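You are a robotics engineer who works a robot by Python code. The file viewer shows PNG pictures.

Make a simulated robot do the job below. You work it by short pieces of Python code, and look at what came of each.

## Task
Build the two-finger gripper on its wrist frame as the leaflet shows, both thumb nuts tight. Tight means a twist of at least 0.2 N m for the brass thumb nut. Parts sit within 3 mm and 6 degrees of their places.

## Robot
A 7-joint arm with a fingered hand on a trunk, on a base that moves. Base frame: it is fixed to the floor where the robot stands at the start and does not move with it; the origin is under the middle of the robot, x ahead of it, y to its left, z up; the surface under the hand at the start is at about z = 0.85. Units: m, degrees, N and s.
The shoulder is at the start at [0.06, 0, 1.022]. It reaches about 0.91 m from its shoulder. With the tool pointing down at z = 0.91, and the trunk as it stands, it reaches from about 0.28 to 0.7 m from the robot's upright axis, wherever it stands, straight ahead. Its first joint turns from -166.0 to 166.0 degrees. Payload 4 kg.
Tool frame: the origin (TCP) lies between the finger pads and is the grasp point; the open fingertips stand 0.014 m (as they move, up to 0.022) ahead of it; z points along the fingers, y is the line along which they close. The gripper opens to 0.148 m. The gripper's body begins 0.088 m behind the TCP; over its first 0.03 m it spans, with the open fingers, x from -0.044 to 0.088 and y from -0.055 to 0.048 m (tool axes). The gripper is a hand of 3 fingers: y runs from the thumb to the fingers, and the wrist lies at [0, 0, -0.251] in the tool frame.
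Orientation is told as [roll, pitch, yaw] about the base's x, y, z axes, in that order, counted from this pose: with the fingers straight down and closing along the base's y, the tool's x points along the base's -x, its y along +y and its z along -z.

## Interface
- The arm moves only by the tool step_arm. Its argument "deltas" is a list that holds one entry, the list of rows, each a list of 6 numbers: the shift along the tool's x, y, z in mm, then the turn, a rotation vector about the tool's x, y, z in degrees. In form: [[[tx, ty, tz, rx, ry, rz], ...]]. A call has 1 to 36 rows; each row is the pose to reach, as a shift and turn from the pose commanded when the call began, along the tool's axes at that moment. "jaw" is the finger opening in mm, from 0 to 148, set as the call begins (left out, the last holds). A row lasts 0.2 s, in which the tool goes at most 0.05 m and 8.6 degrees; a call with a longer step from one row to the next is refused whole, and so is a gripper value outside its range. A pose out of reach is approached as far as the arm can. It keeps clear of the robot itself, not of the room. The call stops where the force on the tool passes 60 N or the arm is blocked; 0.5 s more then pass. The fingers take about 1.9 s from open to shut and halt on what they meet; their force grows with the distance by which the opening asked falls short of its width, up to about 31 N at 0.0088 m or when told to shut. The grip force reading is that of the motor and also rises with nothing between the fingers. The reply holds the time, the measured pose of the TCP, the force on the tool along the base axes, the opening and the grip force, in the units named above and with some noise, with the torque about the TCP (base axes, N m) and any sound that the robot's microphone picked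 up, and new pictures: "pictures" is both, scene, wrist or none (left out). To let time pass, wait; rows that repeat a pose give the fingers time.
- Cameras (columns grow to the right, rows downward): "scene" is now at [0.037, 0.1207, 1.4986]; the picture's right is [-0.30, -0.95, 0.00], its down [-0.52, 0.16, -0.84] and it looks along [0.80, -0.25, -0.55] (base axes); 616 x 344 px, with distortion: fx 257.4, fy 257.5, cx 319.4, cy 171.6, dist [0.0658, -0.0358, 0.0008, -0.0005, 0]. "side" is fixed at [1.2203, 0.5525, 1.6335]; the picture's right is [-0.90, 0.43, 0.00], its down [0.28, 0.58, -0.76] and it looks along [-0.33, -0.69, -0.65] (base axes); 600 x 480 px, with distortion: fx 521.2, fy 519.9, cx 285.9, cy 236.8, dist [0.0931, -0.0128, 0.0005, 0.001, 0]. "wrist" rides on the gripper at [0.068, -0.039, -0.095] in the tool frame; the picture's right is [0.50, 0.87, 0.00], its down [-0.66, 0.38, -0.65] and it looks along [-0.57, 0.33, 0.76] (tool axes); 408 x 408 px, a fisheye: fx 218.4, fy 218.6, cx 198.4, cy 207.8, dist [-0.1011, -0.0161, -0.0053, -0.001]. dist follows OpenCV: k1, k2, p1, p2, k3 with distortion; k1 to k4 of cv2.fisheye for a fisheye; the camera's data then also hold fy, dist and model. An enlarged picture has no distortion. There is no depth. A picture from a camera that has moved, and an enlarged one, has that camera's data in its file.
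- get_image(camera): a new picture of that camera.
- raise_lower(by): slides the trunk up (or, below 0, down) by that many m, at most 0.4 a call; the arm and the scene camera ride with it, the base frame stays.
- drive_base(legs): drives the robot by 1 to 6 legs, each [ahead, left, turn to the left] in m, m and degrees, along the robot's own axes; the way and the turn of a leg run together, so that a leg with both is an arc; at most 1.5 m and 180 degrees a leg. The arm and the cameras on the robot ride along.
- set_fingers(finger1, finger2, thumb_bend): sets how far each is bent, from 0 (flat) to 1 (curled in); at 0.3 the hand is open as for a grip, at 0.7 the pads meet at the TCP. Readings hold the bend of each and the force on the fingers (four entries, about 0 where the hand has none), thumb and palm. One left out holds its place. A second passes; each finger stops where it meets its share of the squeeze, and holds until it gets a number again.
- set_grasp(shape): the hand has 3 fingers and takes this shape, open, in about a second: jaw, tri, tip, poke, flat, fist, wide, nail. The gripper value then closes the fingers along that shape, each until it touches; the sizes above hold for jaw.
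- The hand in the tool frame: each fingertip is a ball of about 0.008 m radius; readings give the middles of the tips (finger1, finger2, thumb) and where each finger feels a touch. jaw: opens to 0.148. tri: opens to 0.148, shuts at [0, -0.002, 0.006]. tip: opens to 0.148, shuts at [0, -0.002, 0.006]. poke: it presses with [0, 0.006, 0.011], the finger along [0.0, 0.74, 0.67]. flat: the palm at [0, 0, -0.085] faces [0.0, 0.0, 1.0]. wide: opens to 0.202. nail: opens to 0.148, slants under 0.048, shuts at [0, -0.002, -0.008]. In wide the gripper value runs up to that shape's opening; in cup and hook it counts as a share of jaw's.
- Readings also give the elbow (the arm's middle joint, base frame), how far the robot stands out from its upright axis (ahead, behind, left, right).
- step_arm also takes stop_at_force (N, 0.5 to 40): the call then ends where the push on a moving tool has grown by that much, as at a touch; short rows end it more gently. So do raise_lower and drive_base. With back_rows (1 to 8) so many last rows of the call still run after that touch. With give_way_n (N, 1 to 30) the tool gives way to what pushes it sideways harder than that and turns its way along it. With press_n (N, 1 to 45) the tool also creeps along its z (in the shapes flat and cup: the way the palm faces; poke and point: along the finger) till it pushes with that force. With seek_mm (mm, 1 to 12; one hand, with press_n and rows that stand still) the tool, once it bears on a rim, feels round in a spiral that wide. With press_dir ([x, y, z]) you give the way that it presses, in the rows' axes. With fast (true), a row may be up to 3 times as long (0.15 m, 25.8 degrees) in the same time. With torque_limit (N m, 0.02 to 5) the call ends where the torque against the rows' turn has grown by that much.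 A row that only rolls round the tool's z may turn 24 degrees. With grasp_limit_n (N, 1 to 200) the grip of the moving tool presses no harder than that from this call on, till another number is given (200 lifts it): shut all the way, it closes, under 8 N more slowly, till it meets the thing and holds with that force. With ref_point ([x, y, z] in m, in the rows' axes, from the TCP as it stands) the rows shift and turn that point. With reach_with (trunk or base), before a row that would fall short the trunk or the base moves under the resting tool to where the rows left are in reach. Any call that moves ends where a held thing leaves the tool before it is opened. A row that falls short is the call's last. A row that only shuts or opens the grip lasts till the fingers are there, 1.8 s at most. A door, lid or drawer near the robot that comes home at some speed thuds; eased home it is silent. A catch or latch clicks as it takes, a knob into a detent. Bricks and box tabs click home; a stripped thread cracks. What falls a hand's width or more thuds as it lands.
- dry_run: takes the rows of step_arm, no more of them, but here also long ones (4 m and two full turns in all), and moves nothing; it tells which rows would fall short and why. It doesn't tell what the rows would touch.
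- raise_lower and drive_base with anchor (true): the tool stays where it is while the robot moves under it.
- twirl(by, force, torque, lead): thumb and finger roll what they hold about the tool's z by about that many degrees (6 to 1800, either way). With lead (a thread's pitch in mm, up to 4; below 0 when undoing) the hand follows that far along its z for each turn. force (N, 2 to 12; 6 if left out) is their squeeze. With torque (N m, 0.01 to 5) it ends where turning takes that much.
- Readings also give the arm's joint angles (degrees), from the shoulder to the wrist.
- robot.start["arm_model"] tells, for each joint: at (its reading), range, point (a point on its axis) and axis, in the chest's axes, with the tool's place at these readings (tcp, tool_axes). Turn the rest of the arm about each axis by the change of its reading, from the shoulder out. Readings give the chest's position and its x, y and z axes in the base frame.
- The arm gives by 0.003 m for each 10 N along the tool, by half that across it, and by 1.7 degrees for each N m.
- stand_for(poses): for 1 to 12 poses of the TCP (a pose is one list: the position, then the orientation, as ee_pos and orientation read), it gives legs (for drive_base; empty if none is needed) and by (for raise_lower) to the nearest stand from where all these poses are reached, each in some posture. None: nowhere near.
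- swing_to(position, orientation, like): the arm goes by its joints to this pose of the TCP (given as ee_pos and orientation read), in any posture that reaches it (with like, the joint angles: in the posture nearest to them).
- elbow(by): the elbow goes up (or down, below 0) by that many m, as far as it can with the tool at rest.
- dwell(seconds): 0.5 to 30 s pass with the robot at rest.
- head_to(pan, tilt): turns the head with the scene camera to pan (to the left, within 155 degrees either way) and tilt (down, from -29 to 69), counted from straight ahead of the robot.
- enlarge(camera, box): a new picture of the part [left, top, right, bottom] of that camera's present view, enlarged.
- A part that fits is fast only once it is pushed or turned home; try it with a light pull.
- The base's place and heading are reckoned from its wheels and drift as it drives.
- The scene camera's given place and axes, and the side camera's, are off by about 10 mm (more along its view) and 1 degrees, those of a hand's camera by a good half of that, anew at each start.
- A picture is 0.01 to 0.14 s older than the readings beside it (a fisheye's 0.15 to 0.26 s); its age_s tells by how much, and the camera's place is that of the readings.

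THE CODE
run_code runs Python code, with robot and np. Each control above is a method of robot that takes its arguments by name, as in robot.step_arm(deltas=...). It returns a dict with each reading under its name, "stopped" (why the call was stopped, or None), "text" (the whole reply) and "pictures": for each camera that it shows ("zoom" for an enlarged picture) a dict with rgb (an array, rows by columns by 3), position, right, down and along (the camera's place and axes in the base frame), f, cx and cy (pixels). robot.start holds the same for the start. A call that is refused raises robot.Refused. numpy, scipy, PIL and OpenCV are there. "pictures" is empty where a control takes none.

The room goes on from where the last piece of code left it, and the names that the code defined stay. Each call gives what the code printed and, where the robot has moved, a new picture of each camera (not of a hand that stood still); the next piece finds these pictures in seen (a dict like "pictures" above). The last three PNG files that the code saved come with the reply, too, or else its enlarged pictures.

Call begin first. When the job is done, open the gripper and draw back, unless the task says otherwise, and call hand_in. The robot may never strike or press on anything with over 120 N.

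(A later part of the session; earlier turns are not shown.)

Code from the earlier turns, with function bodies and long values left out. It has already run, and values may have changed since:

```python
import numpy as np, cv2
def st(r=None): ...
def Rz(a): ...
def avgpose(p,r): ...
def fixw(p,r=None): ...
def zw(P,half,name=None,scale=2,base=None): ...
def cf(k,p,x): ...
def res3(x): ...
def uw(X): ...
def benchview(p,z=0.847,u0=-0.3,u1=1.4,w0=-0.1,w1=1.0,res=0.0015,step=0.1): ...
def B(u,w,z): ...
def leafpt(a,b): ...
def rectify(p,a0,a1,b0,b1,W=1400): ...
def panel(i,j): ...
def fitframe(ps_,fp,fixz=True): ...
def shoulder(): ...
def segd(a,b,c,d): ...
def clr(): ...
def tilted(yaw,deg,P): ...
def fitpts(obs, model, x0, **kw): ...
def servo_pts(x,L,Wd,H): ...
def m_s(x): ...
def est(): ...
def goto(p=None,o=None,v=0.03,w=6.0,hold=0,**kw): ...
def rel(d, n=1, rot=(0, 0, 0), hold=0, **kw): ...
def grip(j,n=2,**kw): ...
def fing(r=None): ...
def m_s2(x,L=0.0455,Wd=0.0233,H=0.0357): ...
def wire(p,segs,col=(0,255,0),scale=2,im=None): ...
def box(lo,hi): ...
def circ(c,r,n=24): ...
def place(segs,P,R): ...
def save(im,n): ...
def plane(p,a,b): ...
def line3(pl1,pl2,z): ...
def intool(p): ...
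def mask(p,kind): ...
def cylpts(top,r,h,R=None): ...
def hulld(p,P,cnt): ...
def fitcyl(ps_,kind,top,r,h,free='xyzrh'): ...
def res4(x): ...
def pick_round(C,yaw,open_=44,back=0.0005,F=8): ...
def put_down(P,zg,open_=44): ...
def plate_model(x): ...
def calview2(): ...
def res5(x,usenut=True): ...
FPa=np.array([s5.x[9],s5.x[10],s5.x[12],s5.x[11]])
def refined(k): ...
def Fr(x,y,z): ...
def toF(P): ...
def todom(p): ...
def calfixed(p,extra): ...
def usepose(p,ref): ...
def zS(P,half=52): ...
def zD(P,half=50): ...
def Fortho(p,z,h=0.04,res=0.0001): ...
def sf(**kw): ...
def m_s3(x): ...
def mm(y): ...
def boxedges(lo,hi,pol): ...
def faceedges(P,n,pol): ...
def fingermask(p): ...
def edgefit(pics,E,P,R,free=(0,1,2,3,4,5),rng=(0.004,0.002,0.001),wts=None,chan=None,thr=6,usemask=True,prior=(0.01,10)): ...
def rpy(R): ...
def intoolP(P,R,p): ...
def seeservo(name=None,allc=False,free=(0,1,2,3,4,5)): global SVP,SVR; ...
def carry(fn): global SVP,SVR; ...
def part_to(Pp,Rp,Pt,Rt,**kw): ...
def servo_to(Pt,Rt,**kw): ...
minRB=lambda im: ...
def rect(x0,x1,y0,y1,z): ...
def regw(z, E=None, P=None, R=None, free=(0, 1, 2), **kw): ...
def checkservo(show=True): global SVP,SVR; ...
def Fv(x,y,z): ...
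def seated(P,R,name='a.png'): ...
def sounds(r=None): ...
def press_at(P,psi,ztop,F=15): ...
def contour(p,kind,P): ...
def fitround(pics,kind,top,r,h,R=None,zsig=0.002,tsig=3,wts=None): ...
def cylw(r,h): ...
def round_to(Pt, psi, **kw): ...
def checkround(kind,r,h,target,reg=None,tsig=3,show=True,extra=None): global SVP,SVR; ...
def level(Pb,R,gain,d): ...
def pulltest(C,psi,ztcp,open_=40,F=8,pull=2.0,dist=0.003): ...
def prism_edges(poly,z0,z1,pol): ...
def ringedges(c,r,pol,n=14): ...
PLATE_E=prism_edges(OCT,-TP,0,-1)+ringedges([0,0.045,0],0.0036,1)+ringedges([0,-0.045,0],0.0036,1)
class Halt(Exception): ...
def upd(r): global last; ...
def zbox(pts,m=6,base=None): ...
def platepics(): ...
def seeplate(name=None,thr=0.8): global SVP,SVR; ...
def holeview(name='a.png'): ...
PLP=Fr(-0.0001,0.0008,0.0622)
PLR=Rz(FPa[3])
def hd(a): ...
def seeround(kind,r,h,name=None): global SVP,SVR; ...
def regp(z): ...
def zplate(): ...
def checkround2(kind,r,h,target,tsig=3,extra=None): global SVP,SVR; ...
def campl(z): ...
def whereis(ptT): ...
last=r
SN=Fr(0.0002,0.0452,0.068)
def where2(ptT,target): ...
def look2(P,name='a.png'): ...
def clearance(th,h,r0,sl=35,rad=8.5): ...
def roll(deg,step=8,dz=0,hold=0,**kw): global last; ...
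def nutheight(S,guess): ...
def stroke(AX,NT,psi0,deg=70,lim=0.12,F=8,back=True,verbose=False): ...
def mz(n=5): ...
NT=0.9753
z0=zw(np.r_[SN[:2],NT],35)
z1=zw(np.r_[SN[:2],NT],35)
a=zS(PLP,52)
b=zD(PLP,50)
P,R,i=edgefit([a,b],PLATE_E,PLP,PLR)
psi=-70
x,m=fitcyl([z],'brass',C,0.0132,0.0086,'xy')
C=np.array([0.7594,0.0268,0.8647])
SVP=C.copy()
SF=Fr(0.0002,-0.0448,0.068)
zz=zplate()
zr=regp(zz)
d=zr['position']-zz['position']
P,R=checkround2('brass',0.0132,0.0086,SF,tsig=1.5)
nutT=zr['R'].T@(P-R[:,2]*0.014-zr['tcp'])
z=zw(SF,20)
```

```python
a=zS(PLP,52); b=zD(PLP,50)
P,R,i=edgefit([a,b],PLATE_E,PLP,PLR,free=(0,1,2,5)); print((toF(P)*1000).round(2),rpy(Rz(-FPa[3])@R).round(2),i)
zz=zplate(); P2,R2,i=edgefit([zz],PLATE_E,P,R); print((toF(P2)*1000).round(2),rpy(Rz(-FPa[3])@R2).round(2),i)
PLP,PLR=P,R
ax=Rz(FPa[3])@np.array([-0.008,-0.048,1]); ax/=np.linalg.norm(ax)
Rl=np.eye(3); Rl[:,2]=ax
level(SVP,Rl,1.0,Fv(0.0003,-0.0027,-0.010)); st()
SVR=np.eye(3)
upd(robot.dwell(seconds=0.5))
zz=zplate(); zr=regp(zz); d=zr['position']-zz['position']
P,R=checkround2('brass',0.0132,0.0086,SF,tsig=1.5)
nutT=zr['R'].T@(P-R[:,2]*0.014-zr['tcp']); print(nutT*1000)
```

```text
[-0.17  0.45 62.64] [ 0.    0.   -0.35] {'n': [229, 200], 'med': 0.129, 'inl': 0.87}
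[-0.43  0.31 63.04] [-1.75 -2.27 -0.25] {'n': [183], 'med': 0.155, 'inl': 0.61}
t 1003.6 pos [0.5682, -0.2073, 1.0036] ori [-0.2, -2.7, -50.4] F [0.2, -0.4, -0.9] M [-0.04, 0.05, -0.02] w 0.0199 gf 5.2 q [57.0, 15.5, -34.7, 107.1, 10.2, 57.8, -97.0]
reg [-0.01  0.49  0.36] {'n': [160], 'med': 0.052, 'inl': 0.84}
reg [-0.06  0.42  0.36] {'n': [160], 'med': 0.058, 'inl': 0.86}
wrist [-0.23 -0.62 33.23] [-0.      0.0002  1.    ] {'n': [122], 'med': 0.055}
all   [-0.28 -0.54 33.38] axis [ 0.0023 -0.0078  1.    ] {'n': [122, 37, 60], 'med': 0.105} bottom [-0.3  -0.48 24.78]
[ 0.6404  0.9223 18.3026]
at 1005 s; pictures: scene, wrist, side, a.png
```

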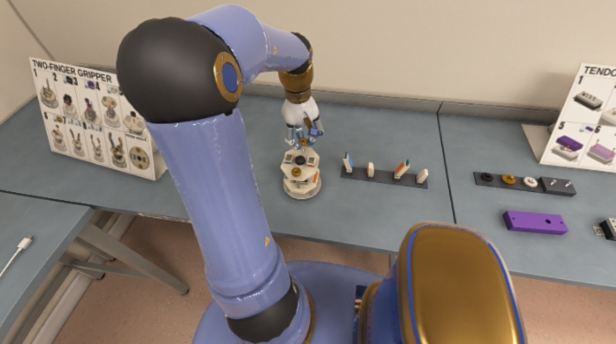

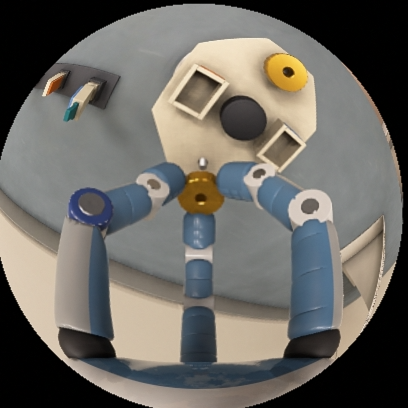

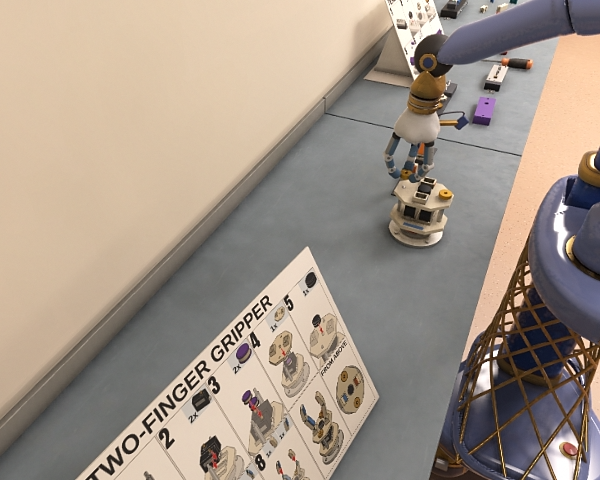

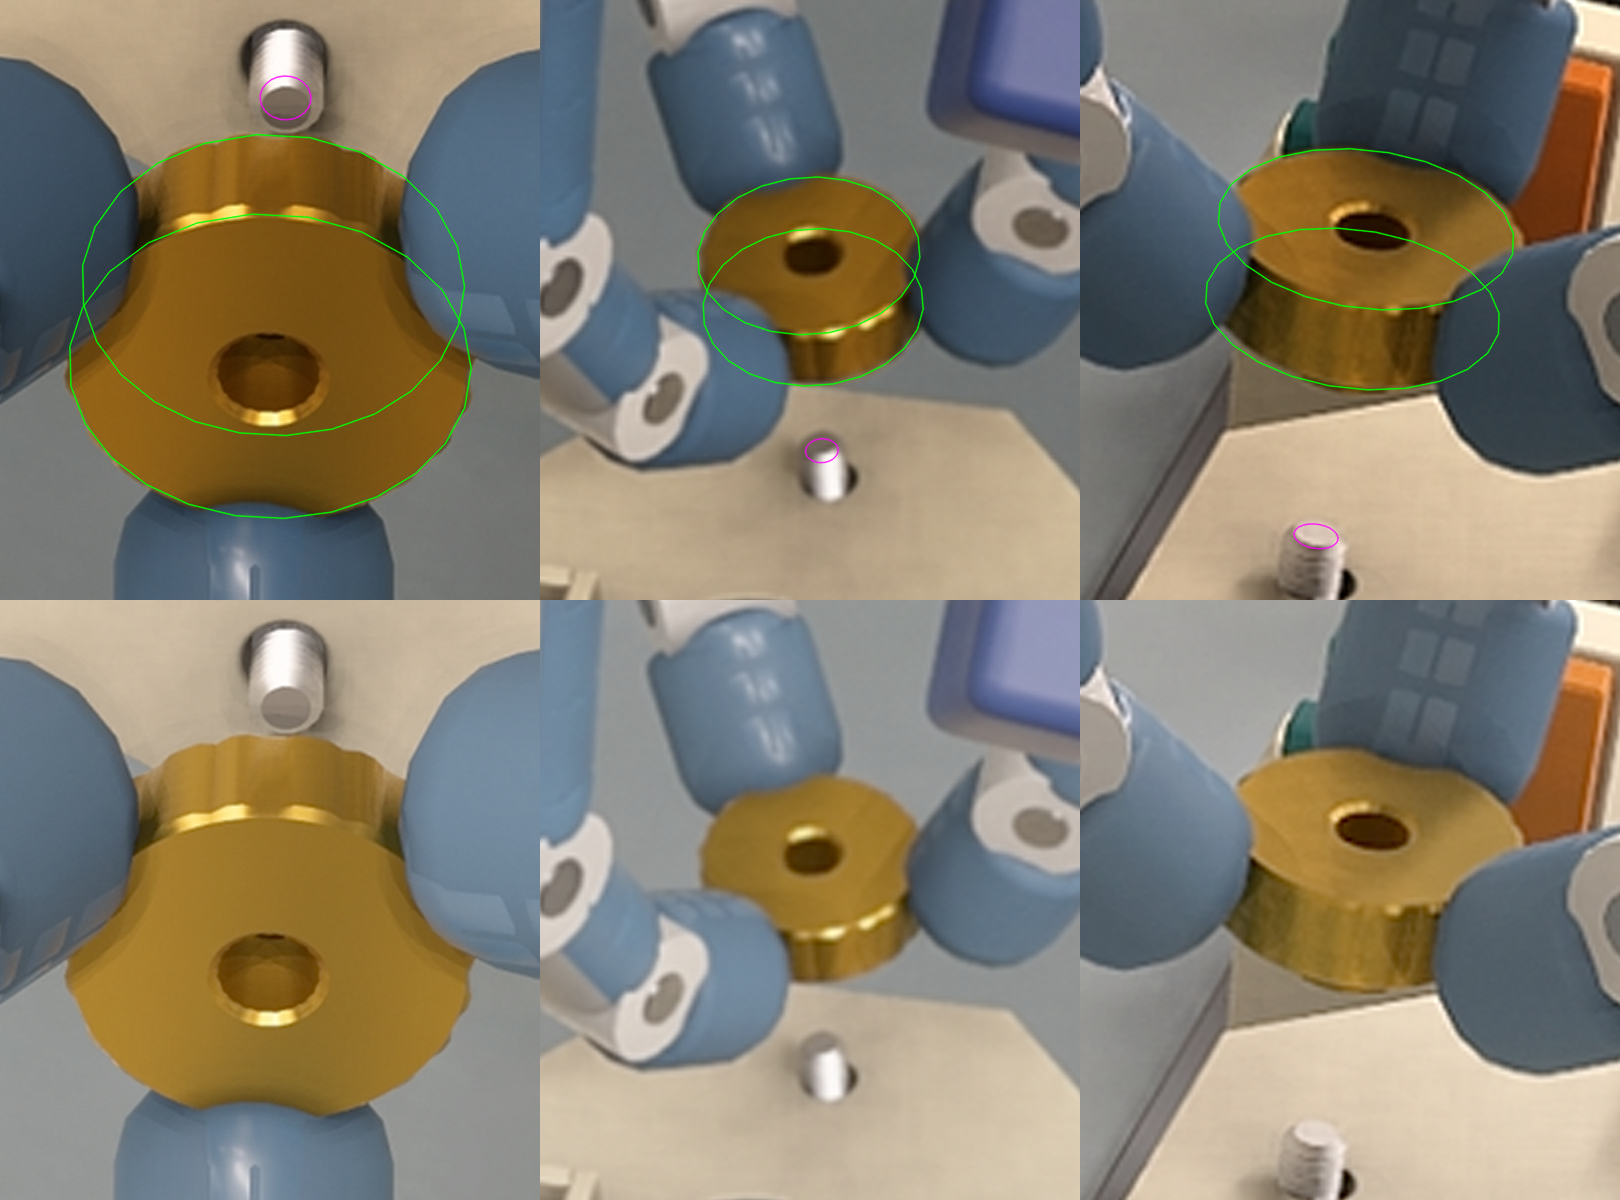

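```python
SF=Fr(0.0000,-0.0453,0.0683)
e=where2(nutT,SF)
rel(Fv(-e[0],-e[1],-e[2]+0.005),8,stop_at_force=1.5); upd(robot.dwell(seconds=0.5)); st(); e=where2(nutT,SF)
b=zD(SF+[0,0,0.01]); a=zS(SF+[0,0,0.01])
P,R,i=fitround([a,b],'brass',SF+[0,0,0.019],0.0132,0.0086,np.eye(3),tsig=1); e2=toF(P)-toF(SF); print('fixed cams',(e2*1000).round(2),i)
e[:2]=(e[:2]+e2[:2])/2
rel(Fv(-e[0],-e[1],-e[2]+0.0012),5,stop_at_force=1.5); upd(robot.dwell(seconds=0.5)); st(); e=where2(nutT,SF)
rel(Fv(0,0,-0.006),14,stop_at_force=1.5); upd(robot.dwell(seconds=0.5)); st(); e=where2(nutT,SF); fing()
look2(SF+[0,0,0.008])
```

```text
reg [-0.06  0.42  0.36] {'n': [160], 'med': 0.059, 'inl': 0.85}
at [-0.19  0.05 19.08]
t 1007.0 pos [0.567, -0.2069, 0.9894] ori [-0.3, -2.7, -50.4] F [1.1, 0.1, -0.7] M [0.0, 0.01, -0.01] w 0.0204 gf 5.5 q [57.5, 16.6, -34.3, 108.4, 11.0, 55.6, -97.7]
reg [0.08 0.17 1.16] {'n': [149], 'med': 0.052, 'inl': 0.88}
at [-0.64  0.23  5.36]
fixed cams [-1.03 -0.36 18.97] {'n': [37, 51], 'med': 0.224}
t 1008.8 pos [0.568, -0.2077, 0.9852] ori [-0.3, -2.7, -50.4] F [0.1, -1.4, 0.6] M [-0.02, 0.03, 0.01] w 0.0204 gf 5.9 q [57.5, 17.0, -34.2, 108.9, 11.3, 54.8, -97.9]
reg [-0.13  1.29  1.  ] {'n': [148], 'med': 0.055, 'inl': 0.91}
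at [0.28 0.37 0.26]
STOPPED: stopped in row 4: the force on the tool changed by as much as was aske
t 1010.5 pos [0.5677, -0.2068, 0.984] ori [-0.3, -2.7, -50.4] F [-1.1, 0.2, 0.4] M [0.01, 0.01, -0.04] w 0.0206 gf 5.8 q [57.5, 17.1, -34.1, 108.9, 11.4, 54.7, -97.8]
reg [ 1.05 -0.04  0.81] {'n': [141], 'med': 0.061, 'inl': 0.93}
at [ 0.82  0.11 -0.45]
w 0.0206 gf 5.8 ff [5.1, 5.9, 0.0, 0.0, 6.1, 0.0] tips [[17.1, 9.3, 6.0], [-15.8, 10.0, 5.6], [0.1, -17.7, 5.4]] bend [0.64, 0.64, 0.65] ['mean force: [-0.13, -0.36, -0.53]', 'touch: [[0.0124, 0.0064, 0.0052], [-0.0119, 0.0068, 0.0062], [0.0005, -0.0121, 0.006]]']
at 1011 s; pictures: scene, wrist, side, a.png
```

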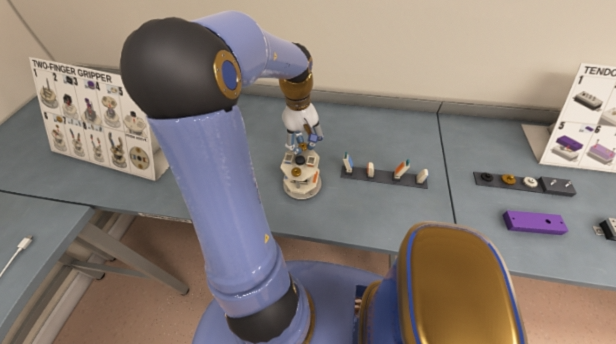

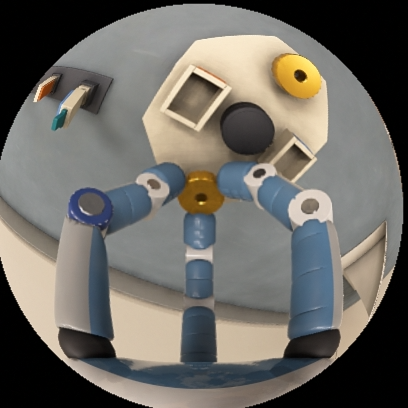

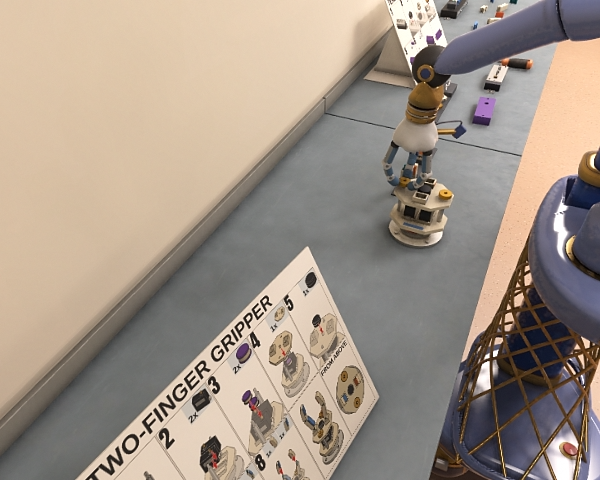

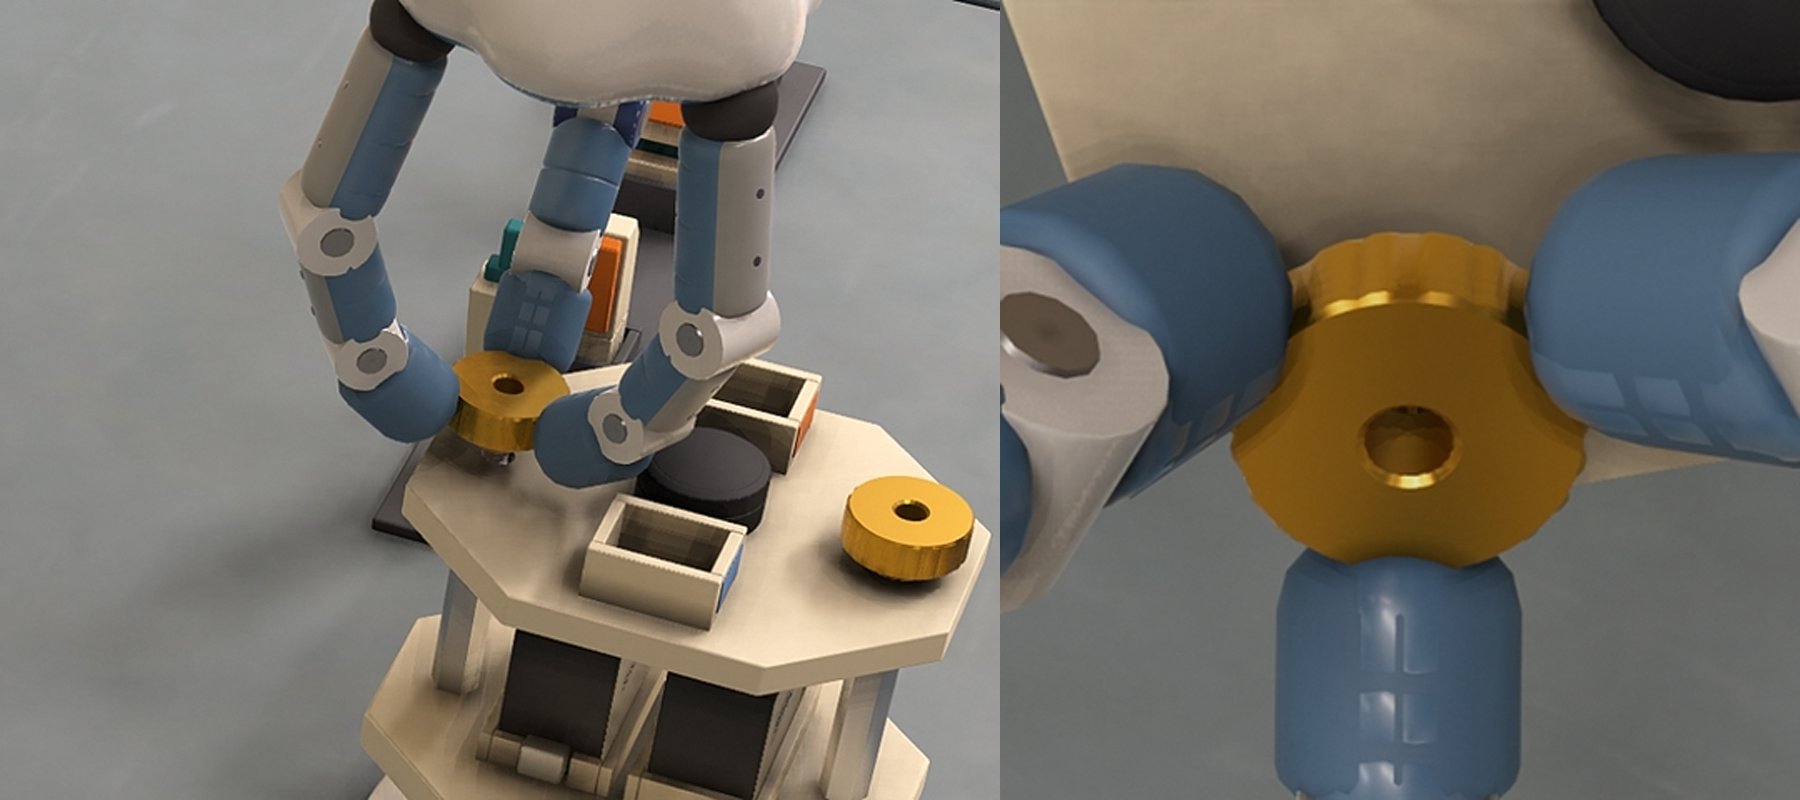

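```python
rel(Fv(-0.0007,0,-0.004),10,stop_at_force=2.2); upd(robot.dwell(seconds=0.5)); st(); e=where2(nutT,SF); fing()
print(nutheight(SF,np.r_[SF[:2],0.979]))
look2(SF+[0,0,0.008])
```

```text
STOPPED: stopped in row 10: the force on the tool changed by as much as was ask
t 1013.6 pos [0.5679, -0.2077, 0.9823] ori [-0.3, -2.7, -50.4] F [0.4, 0.5, 0.2] M [0.02, 0.0, -0.02] w 0.0209 gf 5.3 q [57.7, 17.2, -34.0, 109.0, 11.5, 54.5, -98.1]
reg [-0.13  0.93  0.7 ] {'n': [143], 'med': 0.051, 'inl': 0.91}
at [ 0.2   0.15 -2.18]
w 0.0209 gf 5.3 ff [4.9, 6.4, 0.0, 0.1, 6.7, 0.0] tips [[17.1, 9.3, 6.0], [-17.2, 9.0, 5.9], [0.2, -17.7, 6.1]] bend [0.64, 0.64, 0.65] ['mean force: [0.37, -0.62, 0.81]', 'touch: [[0.0122, 0.0069, 0.0061], [-0.0124, 0.0069, 0.0065], [-0.0001, -0.0122, 0.0072]]']
reg [-0.06  0.85  0.7 ] {'n': [145], 'med': 0.053, 'inl': 0.91}
nut top over plate: wrist 18.25 (1.73) side 17.39 (0.63) xy in tool [-0.38  1.38  4.43]
(np.float64(0.9800060442291721), np.float64(0.979145793900932))
at 1014 s; pictures: scene, wrist, side, a.png
```

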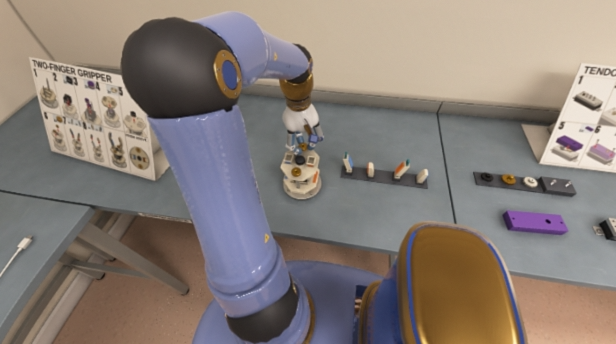

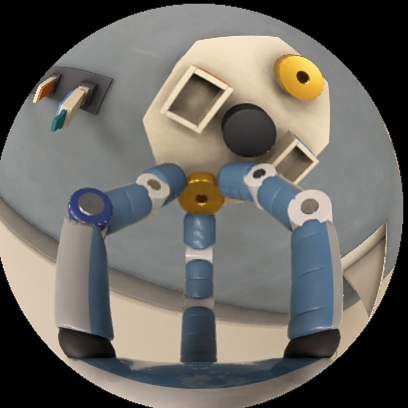

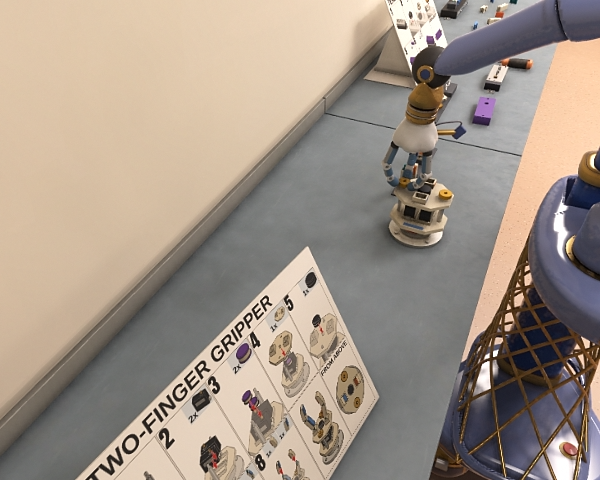

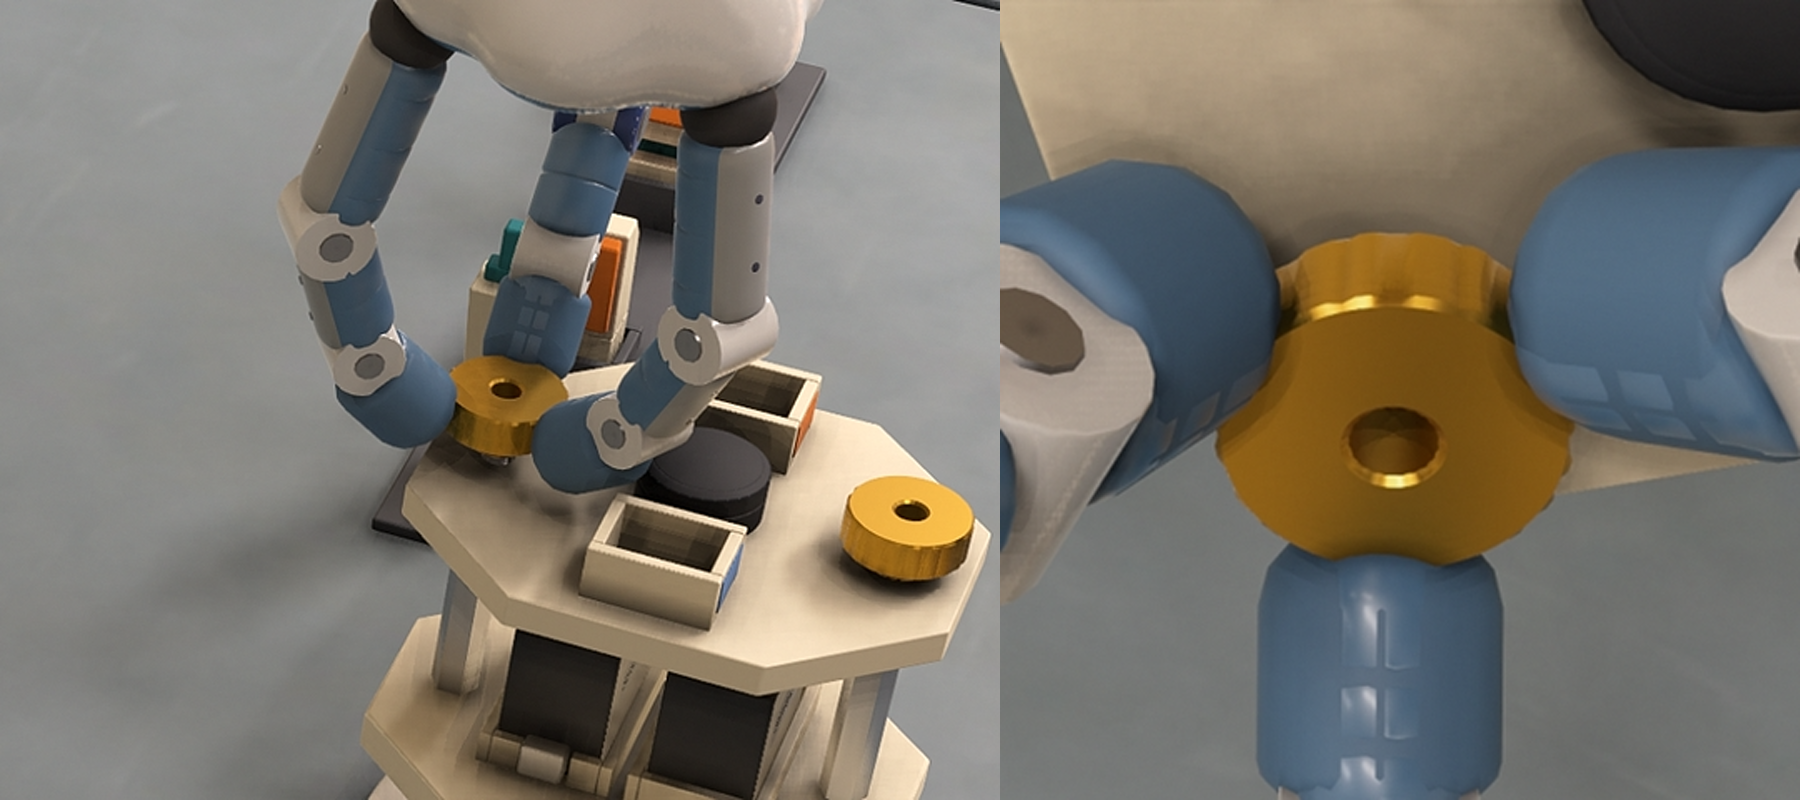

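```python
P0,R0_=est(); Pn=np.r_[SF[:2],0.979]; Pn[:2]=(P0+R0_@np.array([0,0.0012,0.0045]))[:2]
rows=[]
for k in range(1,9):
    Rr=Rz(-60*k/8); t=R0_.T@(Pn+Rr@(P0-Pn)-P0+[0,0,-0.0004*k/8])*1000; rv=R0_.T@np.array([0,0,-60*k/8]); rows.append([*map(float,t),*map(float,rv)])
r=robot.step_arm(deltas=[rows],torque_limit=0.12); last=r; print(r['stopped'],sounds()); st(); fing()
upd(robot.dwell(seconds=0.5)); f0=np.array(last['mean force']); z0=est()[0][2]
rel([0,0,0.003],6,stop_at_force=2.5); upd(robot.dwell(seconds=0.5)); print(f0,last['mean force'],est()[0][2]-z0)
print(nutheight(SF,np.r_[SF[:2],0.979]))
look2(SF+[0,0,0.008])
```

```text
None ['touch: [[0.0113, 0.0071, 0.0062], [-0.0114, 0.0068, 0.0059], [-0.0003, -0.012, 0.0056]]']
t 1016.1 pos [0.5678, -0.2059, 0.982] ori [-0.2, -2.8, -110.3] F [-0.6, -2.7, 0.3] M [0.04, -0.01, 0.02] w 0.02 gf 8.4 q [47.5, 20.6, -45.4, 107.9, 14.4, 56.8, -40.2]
w 0.02 gf 8.4 ff [5.7, 7.2, 0.0, 0.0, 7.0, 0.1] tips [[17.1, 9.3, 6.0], [-17.2, 9.0, 5.9], [-0.2, -16.6, 5.7]] bend [0.64, 0.64, 0.65] ['touch: [[0.0113, 0.0071, 0.0062], [-0.0114, 0.0068, 0.0059], [-0.0003, -0.012, 0.0056]]']
STOPPED: stopped in row 5: the force on the tool changed by as much as was aske
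[-0.48 -1.57  0.54] [0.24, -0.41, -0.79] 0.00028397668535196097
reg [0.74 0.71 1.13] {'n': [145], 'med': 0.058, 'inl': 0.95}
nut top over plate: wrist 17.49 (1.55) side 17.40 (1.45) xy in tool [-0.31  1.66  4.67]
(np.float64(0.9792534312295198), np.float64(0.9791600019776865))
at 1019 s; pictures: scene, wrist, side, a.png
```

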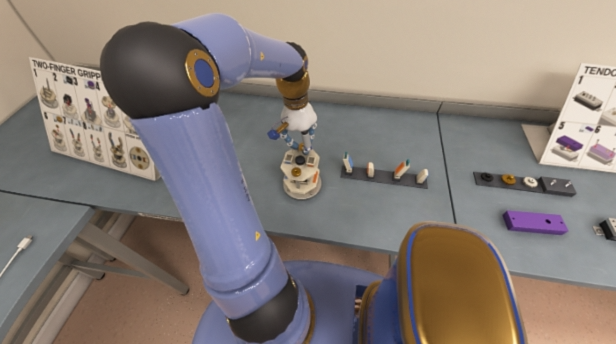

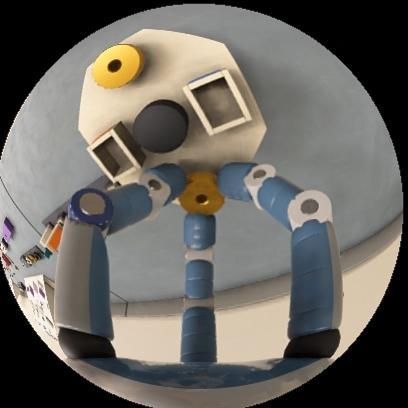

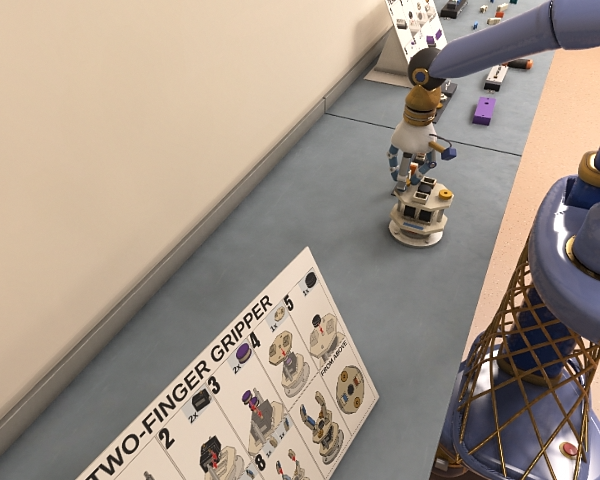

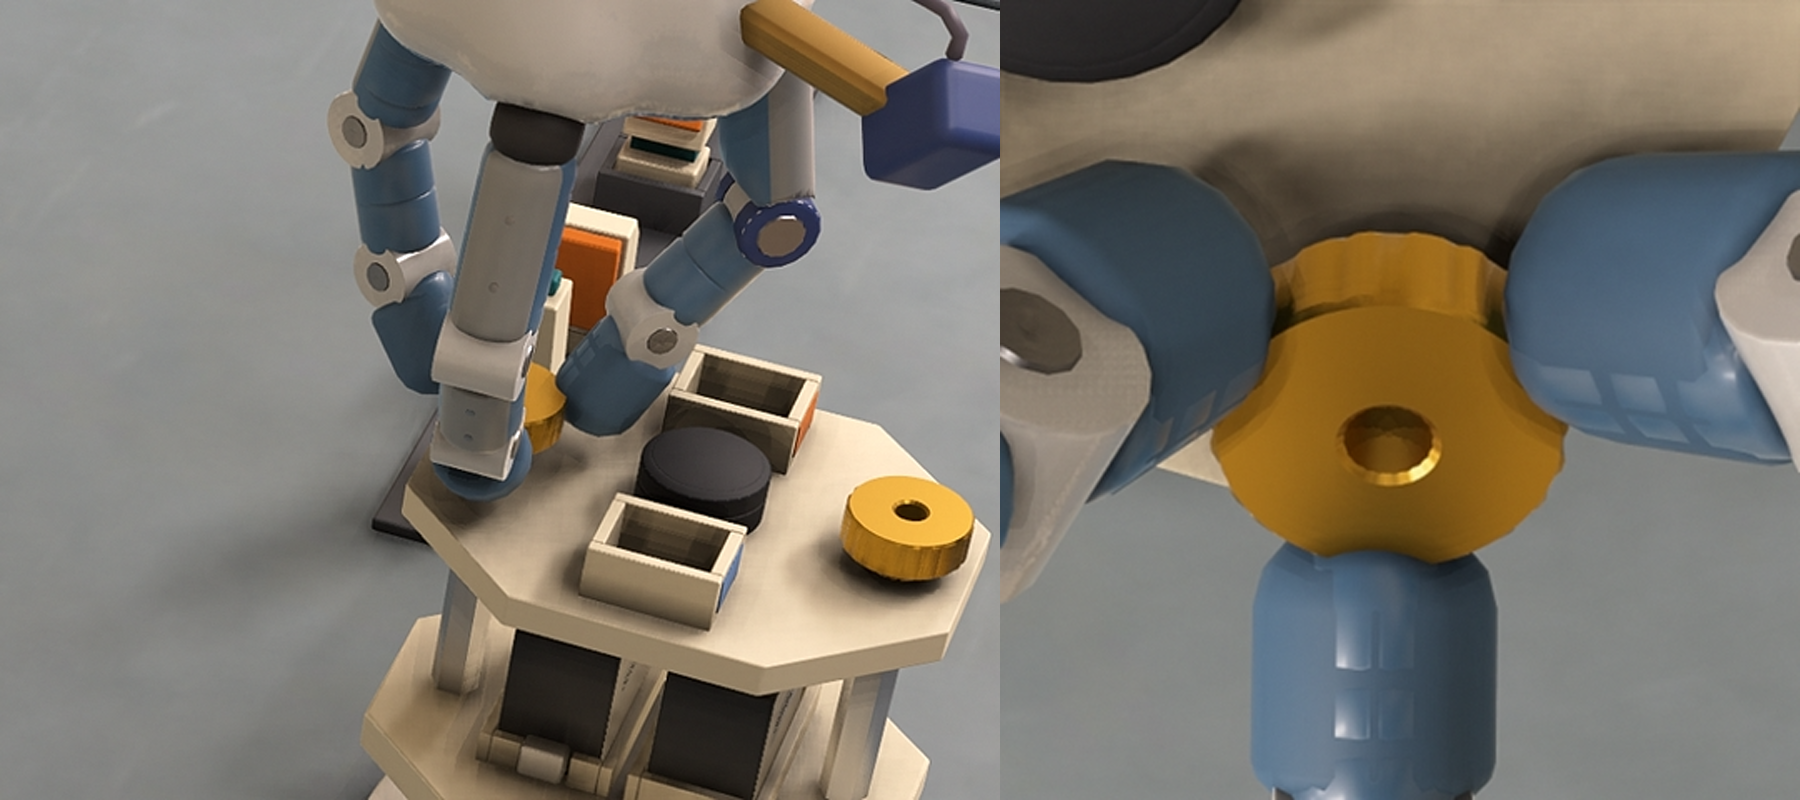

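```python
grip(32,3); fing()
rel([0,0,0.006],2)
AX=SF.copy(); NT=0.9786
goto([AX[0],AX[1],NT+0.010],[0,0,-47],w=8)
print(nutheight(SF,np.r_[SF[:2],NT]))
tot=60
for k in range(9):
    hit,dn=stroke(AX,NT,-47); tot+=dn; NT-=dn/360*0.00095
    if hit: break
print(tot,NT-PLP[2]); print(nutheight(SF,np.r_[SF[:2],NT])); look2(SF+[0,0,0.008])
```

```text
w 0.033 gf 0.0 ff [0.0, 0.1, 0.0, 0.0, 0.0, 0.0] tips [[19.5, 12.5, 5.9], [-20.6, 13.4, 6.0], [-0.7, -23.6, 6.7]] bend [0.62, 0.61, 0.61] ['mean force: [-0.27, -0.15, -0.17]']
reg [0.84 0.   0.97] {'n': [144], 'med': 0.053, 'inl': 0.91}
nut top over plate: wrist 17.81 (1.46) side 17.35 (0.60) xy in tool [-0.24  1.12 10.25]
(np.float64(0.9795645187378006), np.float64(0.9791062997459958))
stroke 70 F0 [0.8, 1.5, 0.1] F [-1.2, 0.1, 1.4] M [0.04, 0.01, 0.04] ff [5.4, 4.6, 0.0, 0.0, 5.3, 0.1] z 0.9823
stroke 70 F0 [0.0, 0.4, -0.7] F [1.3, 2.1, -0.2] M [0.0, 0.0, 0.01] ff [8.2, 6.1, 0.1, 0.0, 6.4, 0.0] z 0.9809
stroke 70 F0 [-0.4, 1.6, 0.3] F [1.5, 0.7, 1.1] M [0.03, -0.01, 0.03] ff [5.3, 4.9, 0.1, 0.0, 4.9, 0.1] z 0.9824
stroke 70 F0 [0.7, 0.7, 0.1] F [-0.5, 0.0, 0.3] M [0.02, 0.06, 0.01] ff [3.8, 4.6, 0.0, 0.1, 4.3, 0.0] z 0.9818
stroke 70 F0 [0.9, -1.7, 0.3] F [1.0, -0.3, 0.4] M [0.02, 0.0, 0.05] ff [4.9, 4.7, 0.0, 0.1, 4.4, 0.0] z 0.9814
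stroke 70 F0 [0.8, -0.8, -0.6] F [2.3, -1.4, 0.6] M [-0.01, 0.0, 0.04] ff [5.2, 5.9, 0.1, 0.0, 3.9, 0.0] z 0.9807
stroke 70 F0 [0.2, 0.7, 0.4] F [-1.2, 0.9, -0.2] M [-0.01, 0.0, 0.03] ff [5.7, 4.1, 0.0, 0.0, 5.6, 0.0] z 0.9817
stroke 70 F0 [-0.5, -0.7, 0.4] F [0.4, 0.5, -0.8] M [0.0, 0.0, 0.01] ff [6.9, 6.5, 0.1, 0.0, 7.5, 0.1] z 0.9809
stroke 70 F0 [-0.5, 1.1, -0.5] F [0.0, -0.8, -0.2] M [0.0, 0.02, 0.01] ff [7.4, 7.0, 0.1, 0.1, 8.2, 0.1] z 0.9811
690.6000000000001 0.015177282753850108
reg [-0.22  0.18  1.04] {'n': [155], 'med': 0.056, 'inl': 0.91}
nut top over plate: wrist 16.24 (1.80) side 15.63 (0.59) xy in tool [ 0.53 -0.25  7.8 ]
(np.float64(0.9779958217779487), np.float64(0.9773866186040496))
at 1085 s; pictures: scene, wrist, side, a.png
```

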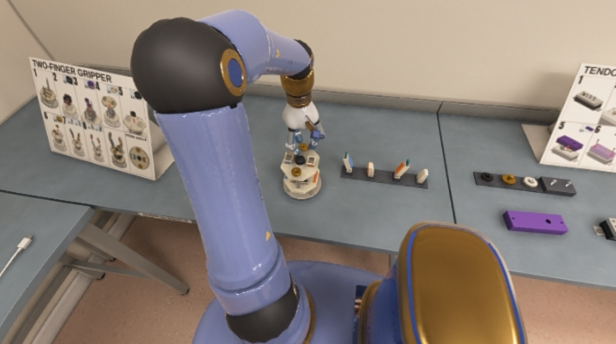

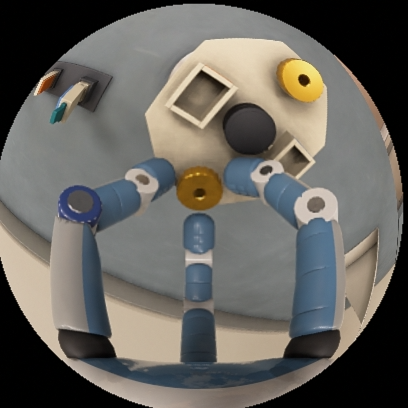

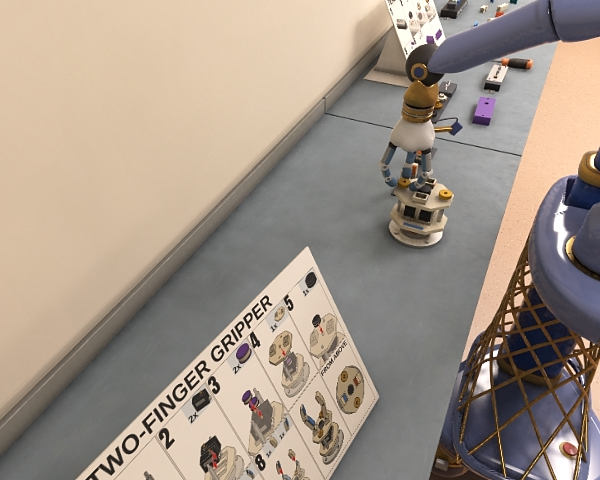

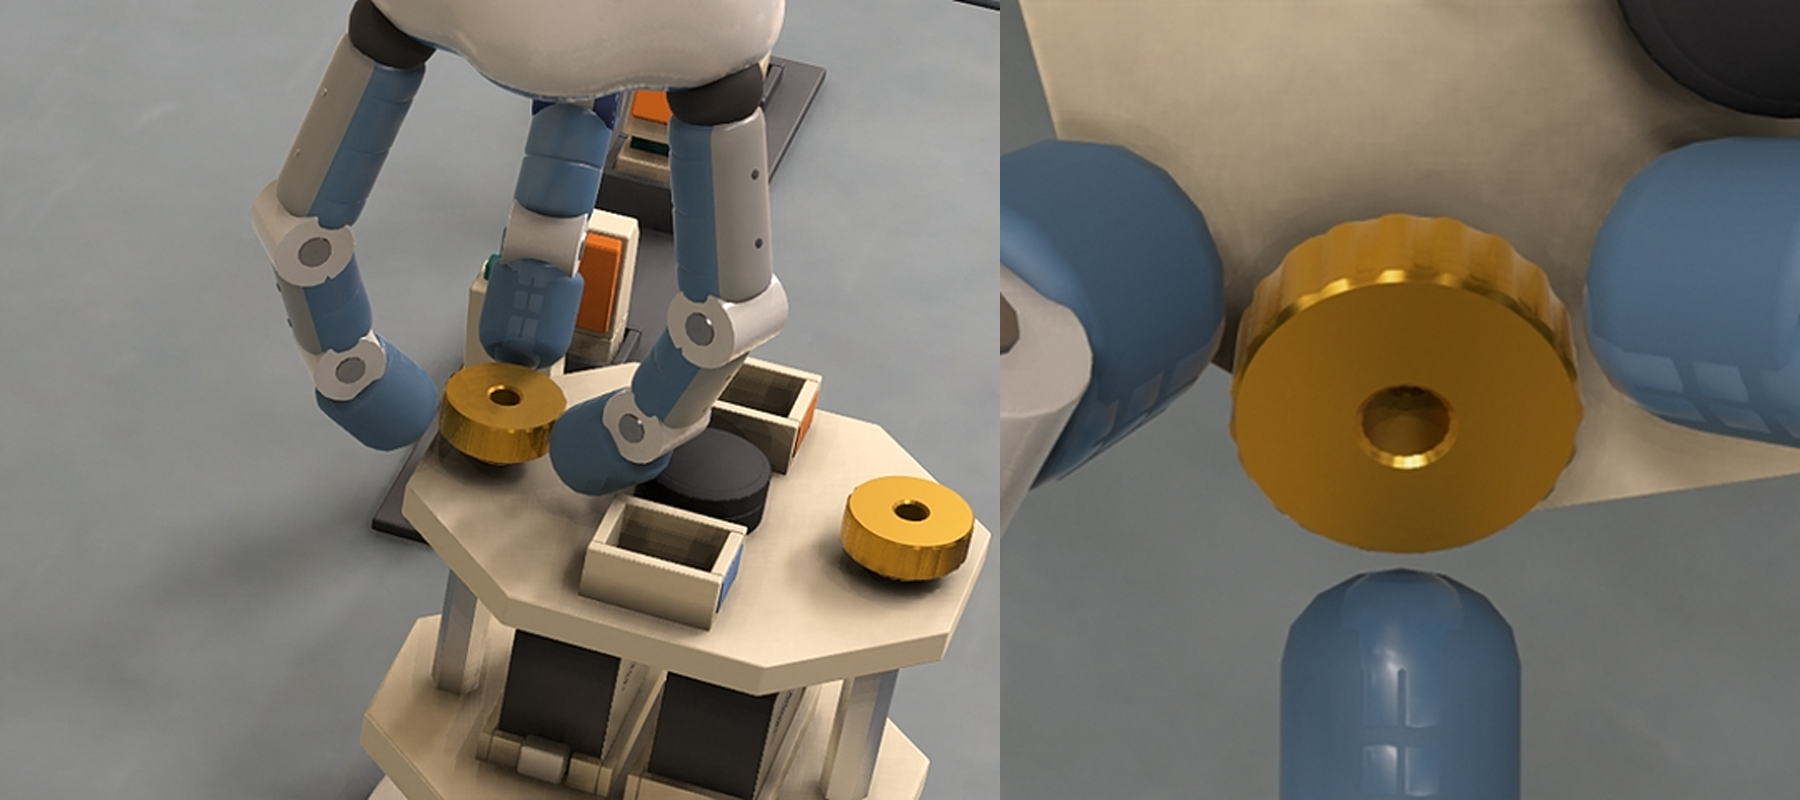

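```python
for k in range(13):
    hit,dn=stroke(AX,NT,-47,lim=0.08); tot+=dn; NT=max(NT-dn/360*0.00095,0.9750)
    if hit: break
print(tot,NT-PLP[2],hit); st(); fing(); print(nutheight(SF,np.r_[SF[:2],NT]))
```

```text
stroke 70 F0 [0.8, -0.3, 0.4] F [2.3, -0.5, -0.4] M [-0.01, 0.0, 0.03] ff [5.5, 5.5, 0.1, 0.0, 4.6, 0.0] z 0.9802
stroke 70 F0 [-1.5, 0.1, -0.4] F [-1.0, 0.1, 0.4] M [0.01, 0.01, 0.05] ff [5.6, 4.2, 0.0, 0.0, 5.3, 0.0] z 0.9804
stroke 70 F0 [-0.2, -0.8, -0.8] F [-2.5, 0.0, -0.3] M [0.0, 0.03, 0.03] ff [5.0, 6.4, 0.0, 0.1, 7.7, 0.0] z 0.9786
stroke 70 F0 [0.0, -0.4, 0.2] F [-1.3, 2.6, -0.4] M [0.02, 0.01, 0.06] ff [7.9, 6.7, 0.0, 0.0, 8.4, 0.0] z 0.9809
stroke 70 F0 [0.6, 0.3, -1.4] F [-0.5, 1.0, 0.0] M [-0.01, 0.01, 0.03] ff [7.2, 6.9, 0.1, 0.0, 7.6, 0.0] z 0.9793
stroke 70 F0 [-0.3, -0.5, 0.5] F [1.2, 0.4, 0.3] M [-0.05, -0.02, 0.05] ff [7.6, 6.8, 0.0, 0.0, 6.9, 0.0] z 0.9795
stroke 70 F0 [-0.2, -0.2, 0.3] F [0.2, 0.6, 0.1] M [0.01, 0.01, 0.02] ff [4.7, 5.9, 0.0, 0.0, 5.4, 0.0] z 0.9798
stroke 70 F0 [-0.1, 0.2, -0.3] F [-2.2, -2.0, -0.2] M [0.01, 0.02, 0.04] ff [7.1, 6.9, 0.1, 0.0, 7.6, 0.0] z 0.9810
stroke 70 F0 [-1.5, -0.2, -0.2] F [-2.0, -3.8, 0.0] M [-0.04, 0.01, 0.03] ff [6.9, 8.7, 0.0, 0.0, 7.5, 0.0] z 0.9795
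stroke 71 F0 [0.2, -0.3, -0.2] F [0.2, 0.8, -0.3] M [-0.01, -0.03, 0.0] ff [6.6, 5.7, 0.1, 0.0, 4.9, 0.1] z 0.9804
stroke 70 F0 [-0.7, 0.9, 0.9] F [0.6, -1.2, 0.8] M [-0.04, -0.01, 0.02] ff [4.6, 6.0, 0.1, 0.0, 3.5, 0.0] z 0.9790
STOP: stopped in row 7: the torque grew by the amount asked; the commanded pose is now the measured one
stroke 70 F0 [-0.2, 0.3, -0.9] F [-1.5, -1.4, 0.3] M [0.03, 0.01, 0.13] ff [7.5, 6.9, 0.1, 0.0, 8.3, 0.1] z 0.9786
1532.4 0.013241366087183182 True
t 1161.9 pos [0.5692, -0.2061, 0.9786] ori [-0.1, -0.1, -117.0] F [-1.5, -1.4, 0.3] M [0.03, 0.01, 0.13] w 0.0208 gf 8.2 q [49.3, 22.5, -45.9, 106.6, 18.4, 58.8, -37.4]
w 0.0208 gf 8.2 ff [7.5, 6.9, 0.1, 0.0, 8.3, 0.1] tips [[16.7, 8.5, 5.9], [-14.8, 10.0, 6.3], [0.0, -18.6, 6.3]] bend [0.64, 0.65, 0.65] ['touch: [[0.0118, 0.006, 0.0064], [-0.0105, 0.0057, 0.0067], [-0.0001, -0.0133, 0.0056]]']
reg [ 0.42 -0.21  1.04] {'n': [146], 'med': 0.051, 'inl': 0.88}
nut top over plate: wrist 13.79 (1.34) side 13.53 (1.02) xy in tool [0.06 0.04 4.29]
(np.float64(0.9755450030653574), np.float64(0.9752925750604454))
at 1162 s; pictures: scene, wrist, side, 2009_zoom.png, 2011_zoom.png, 2012_zoom.png
```

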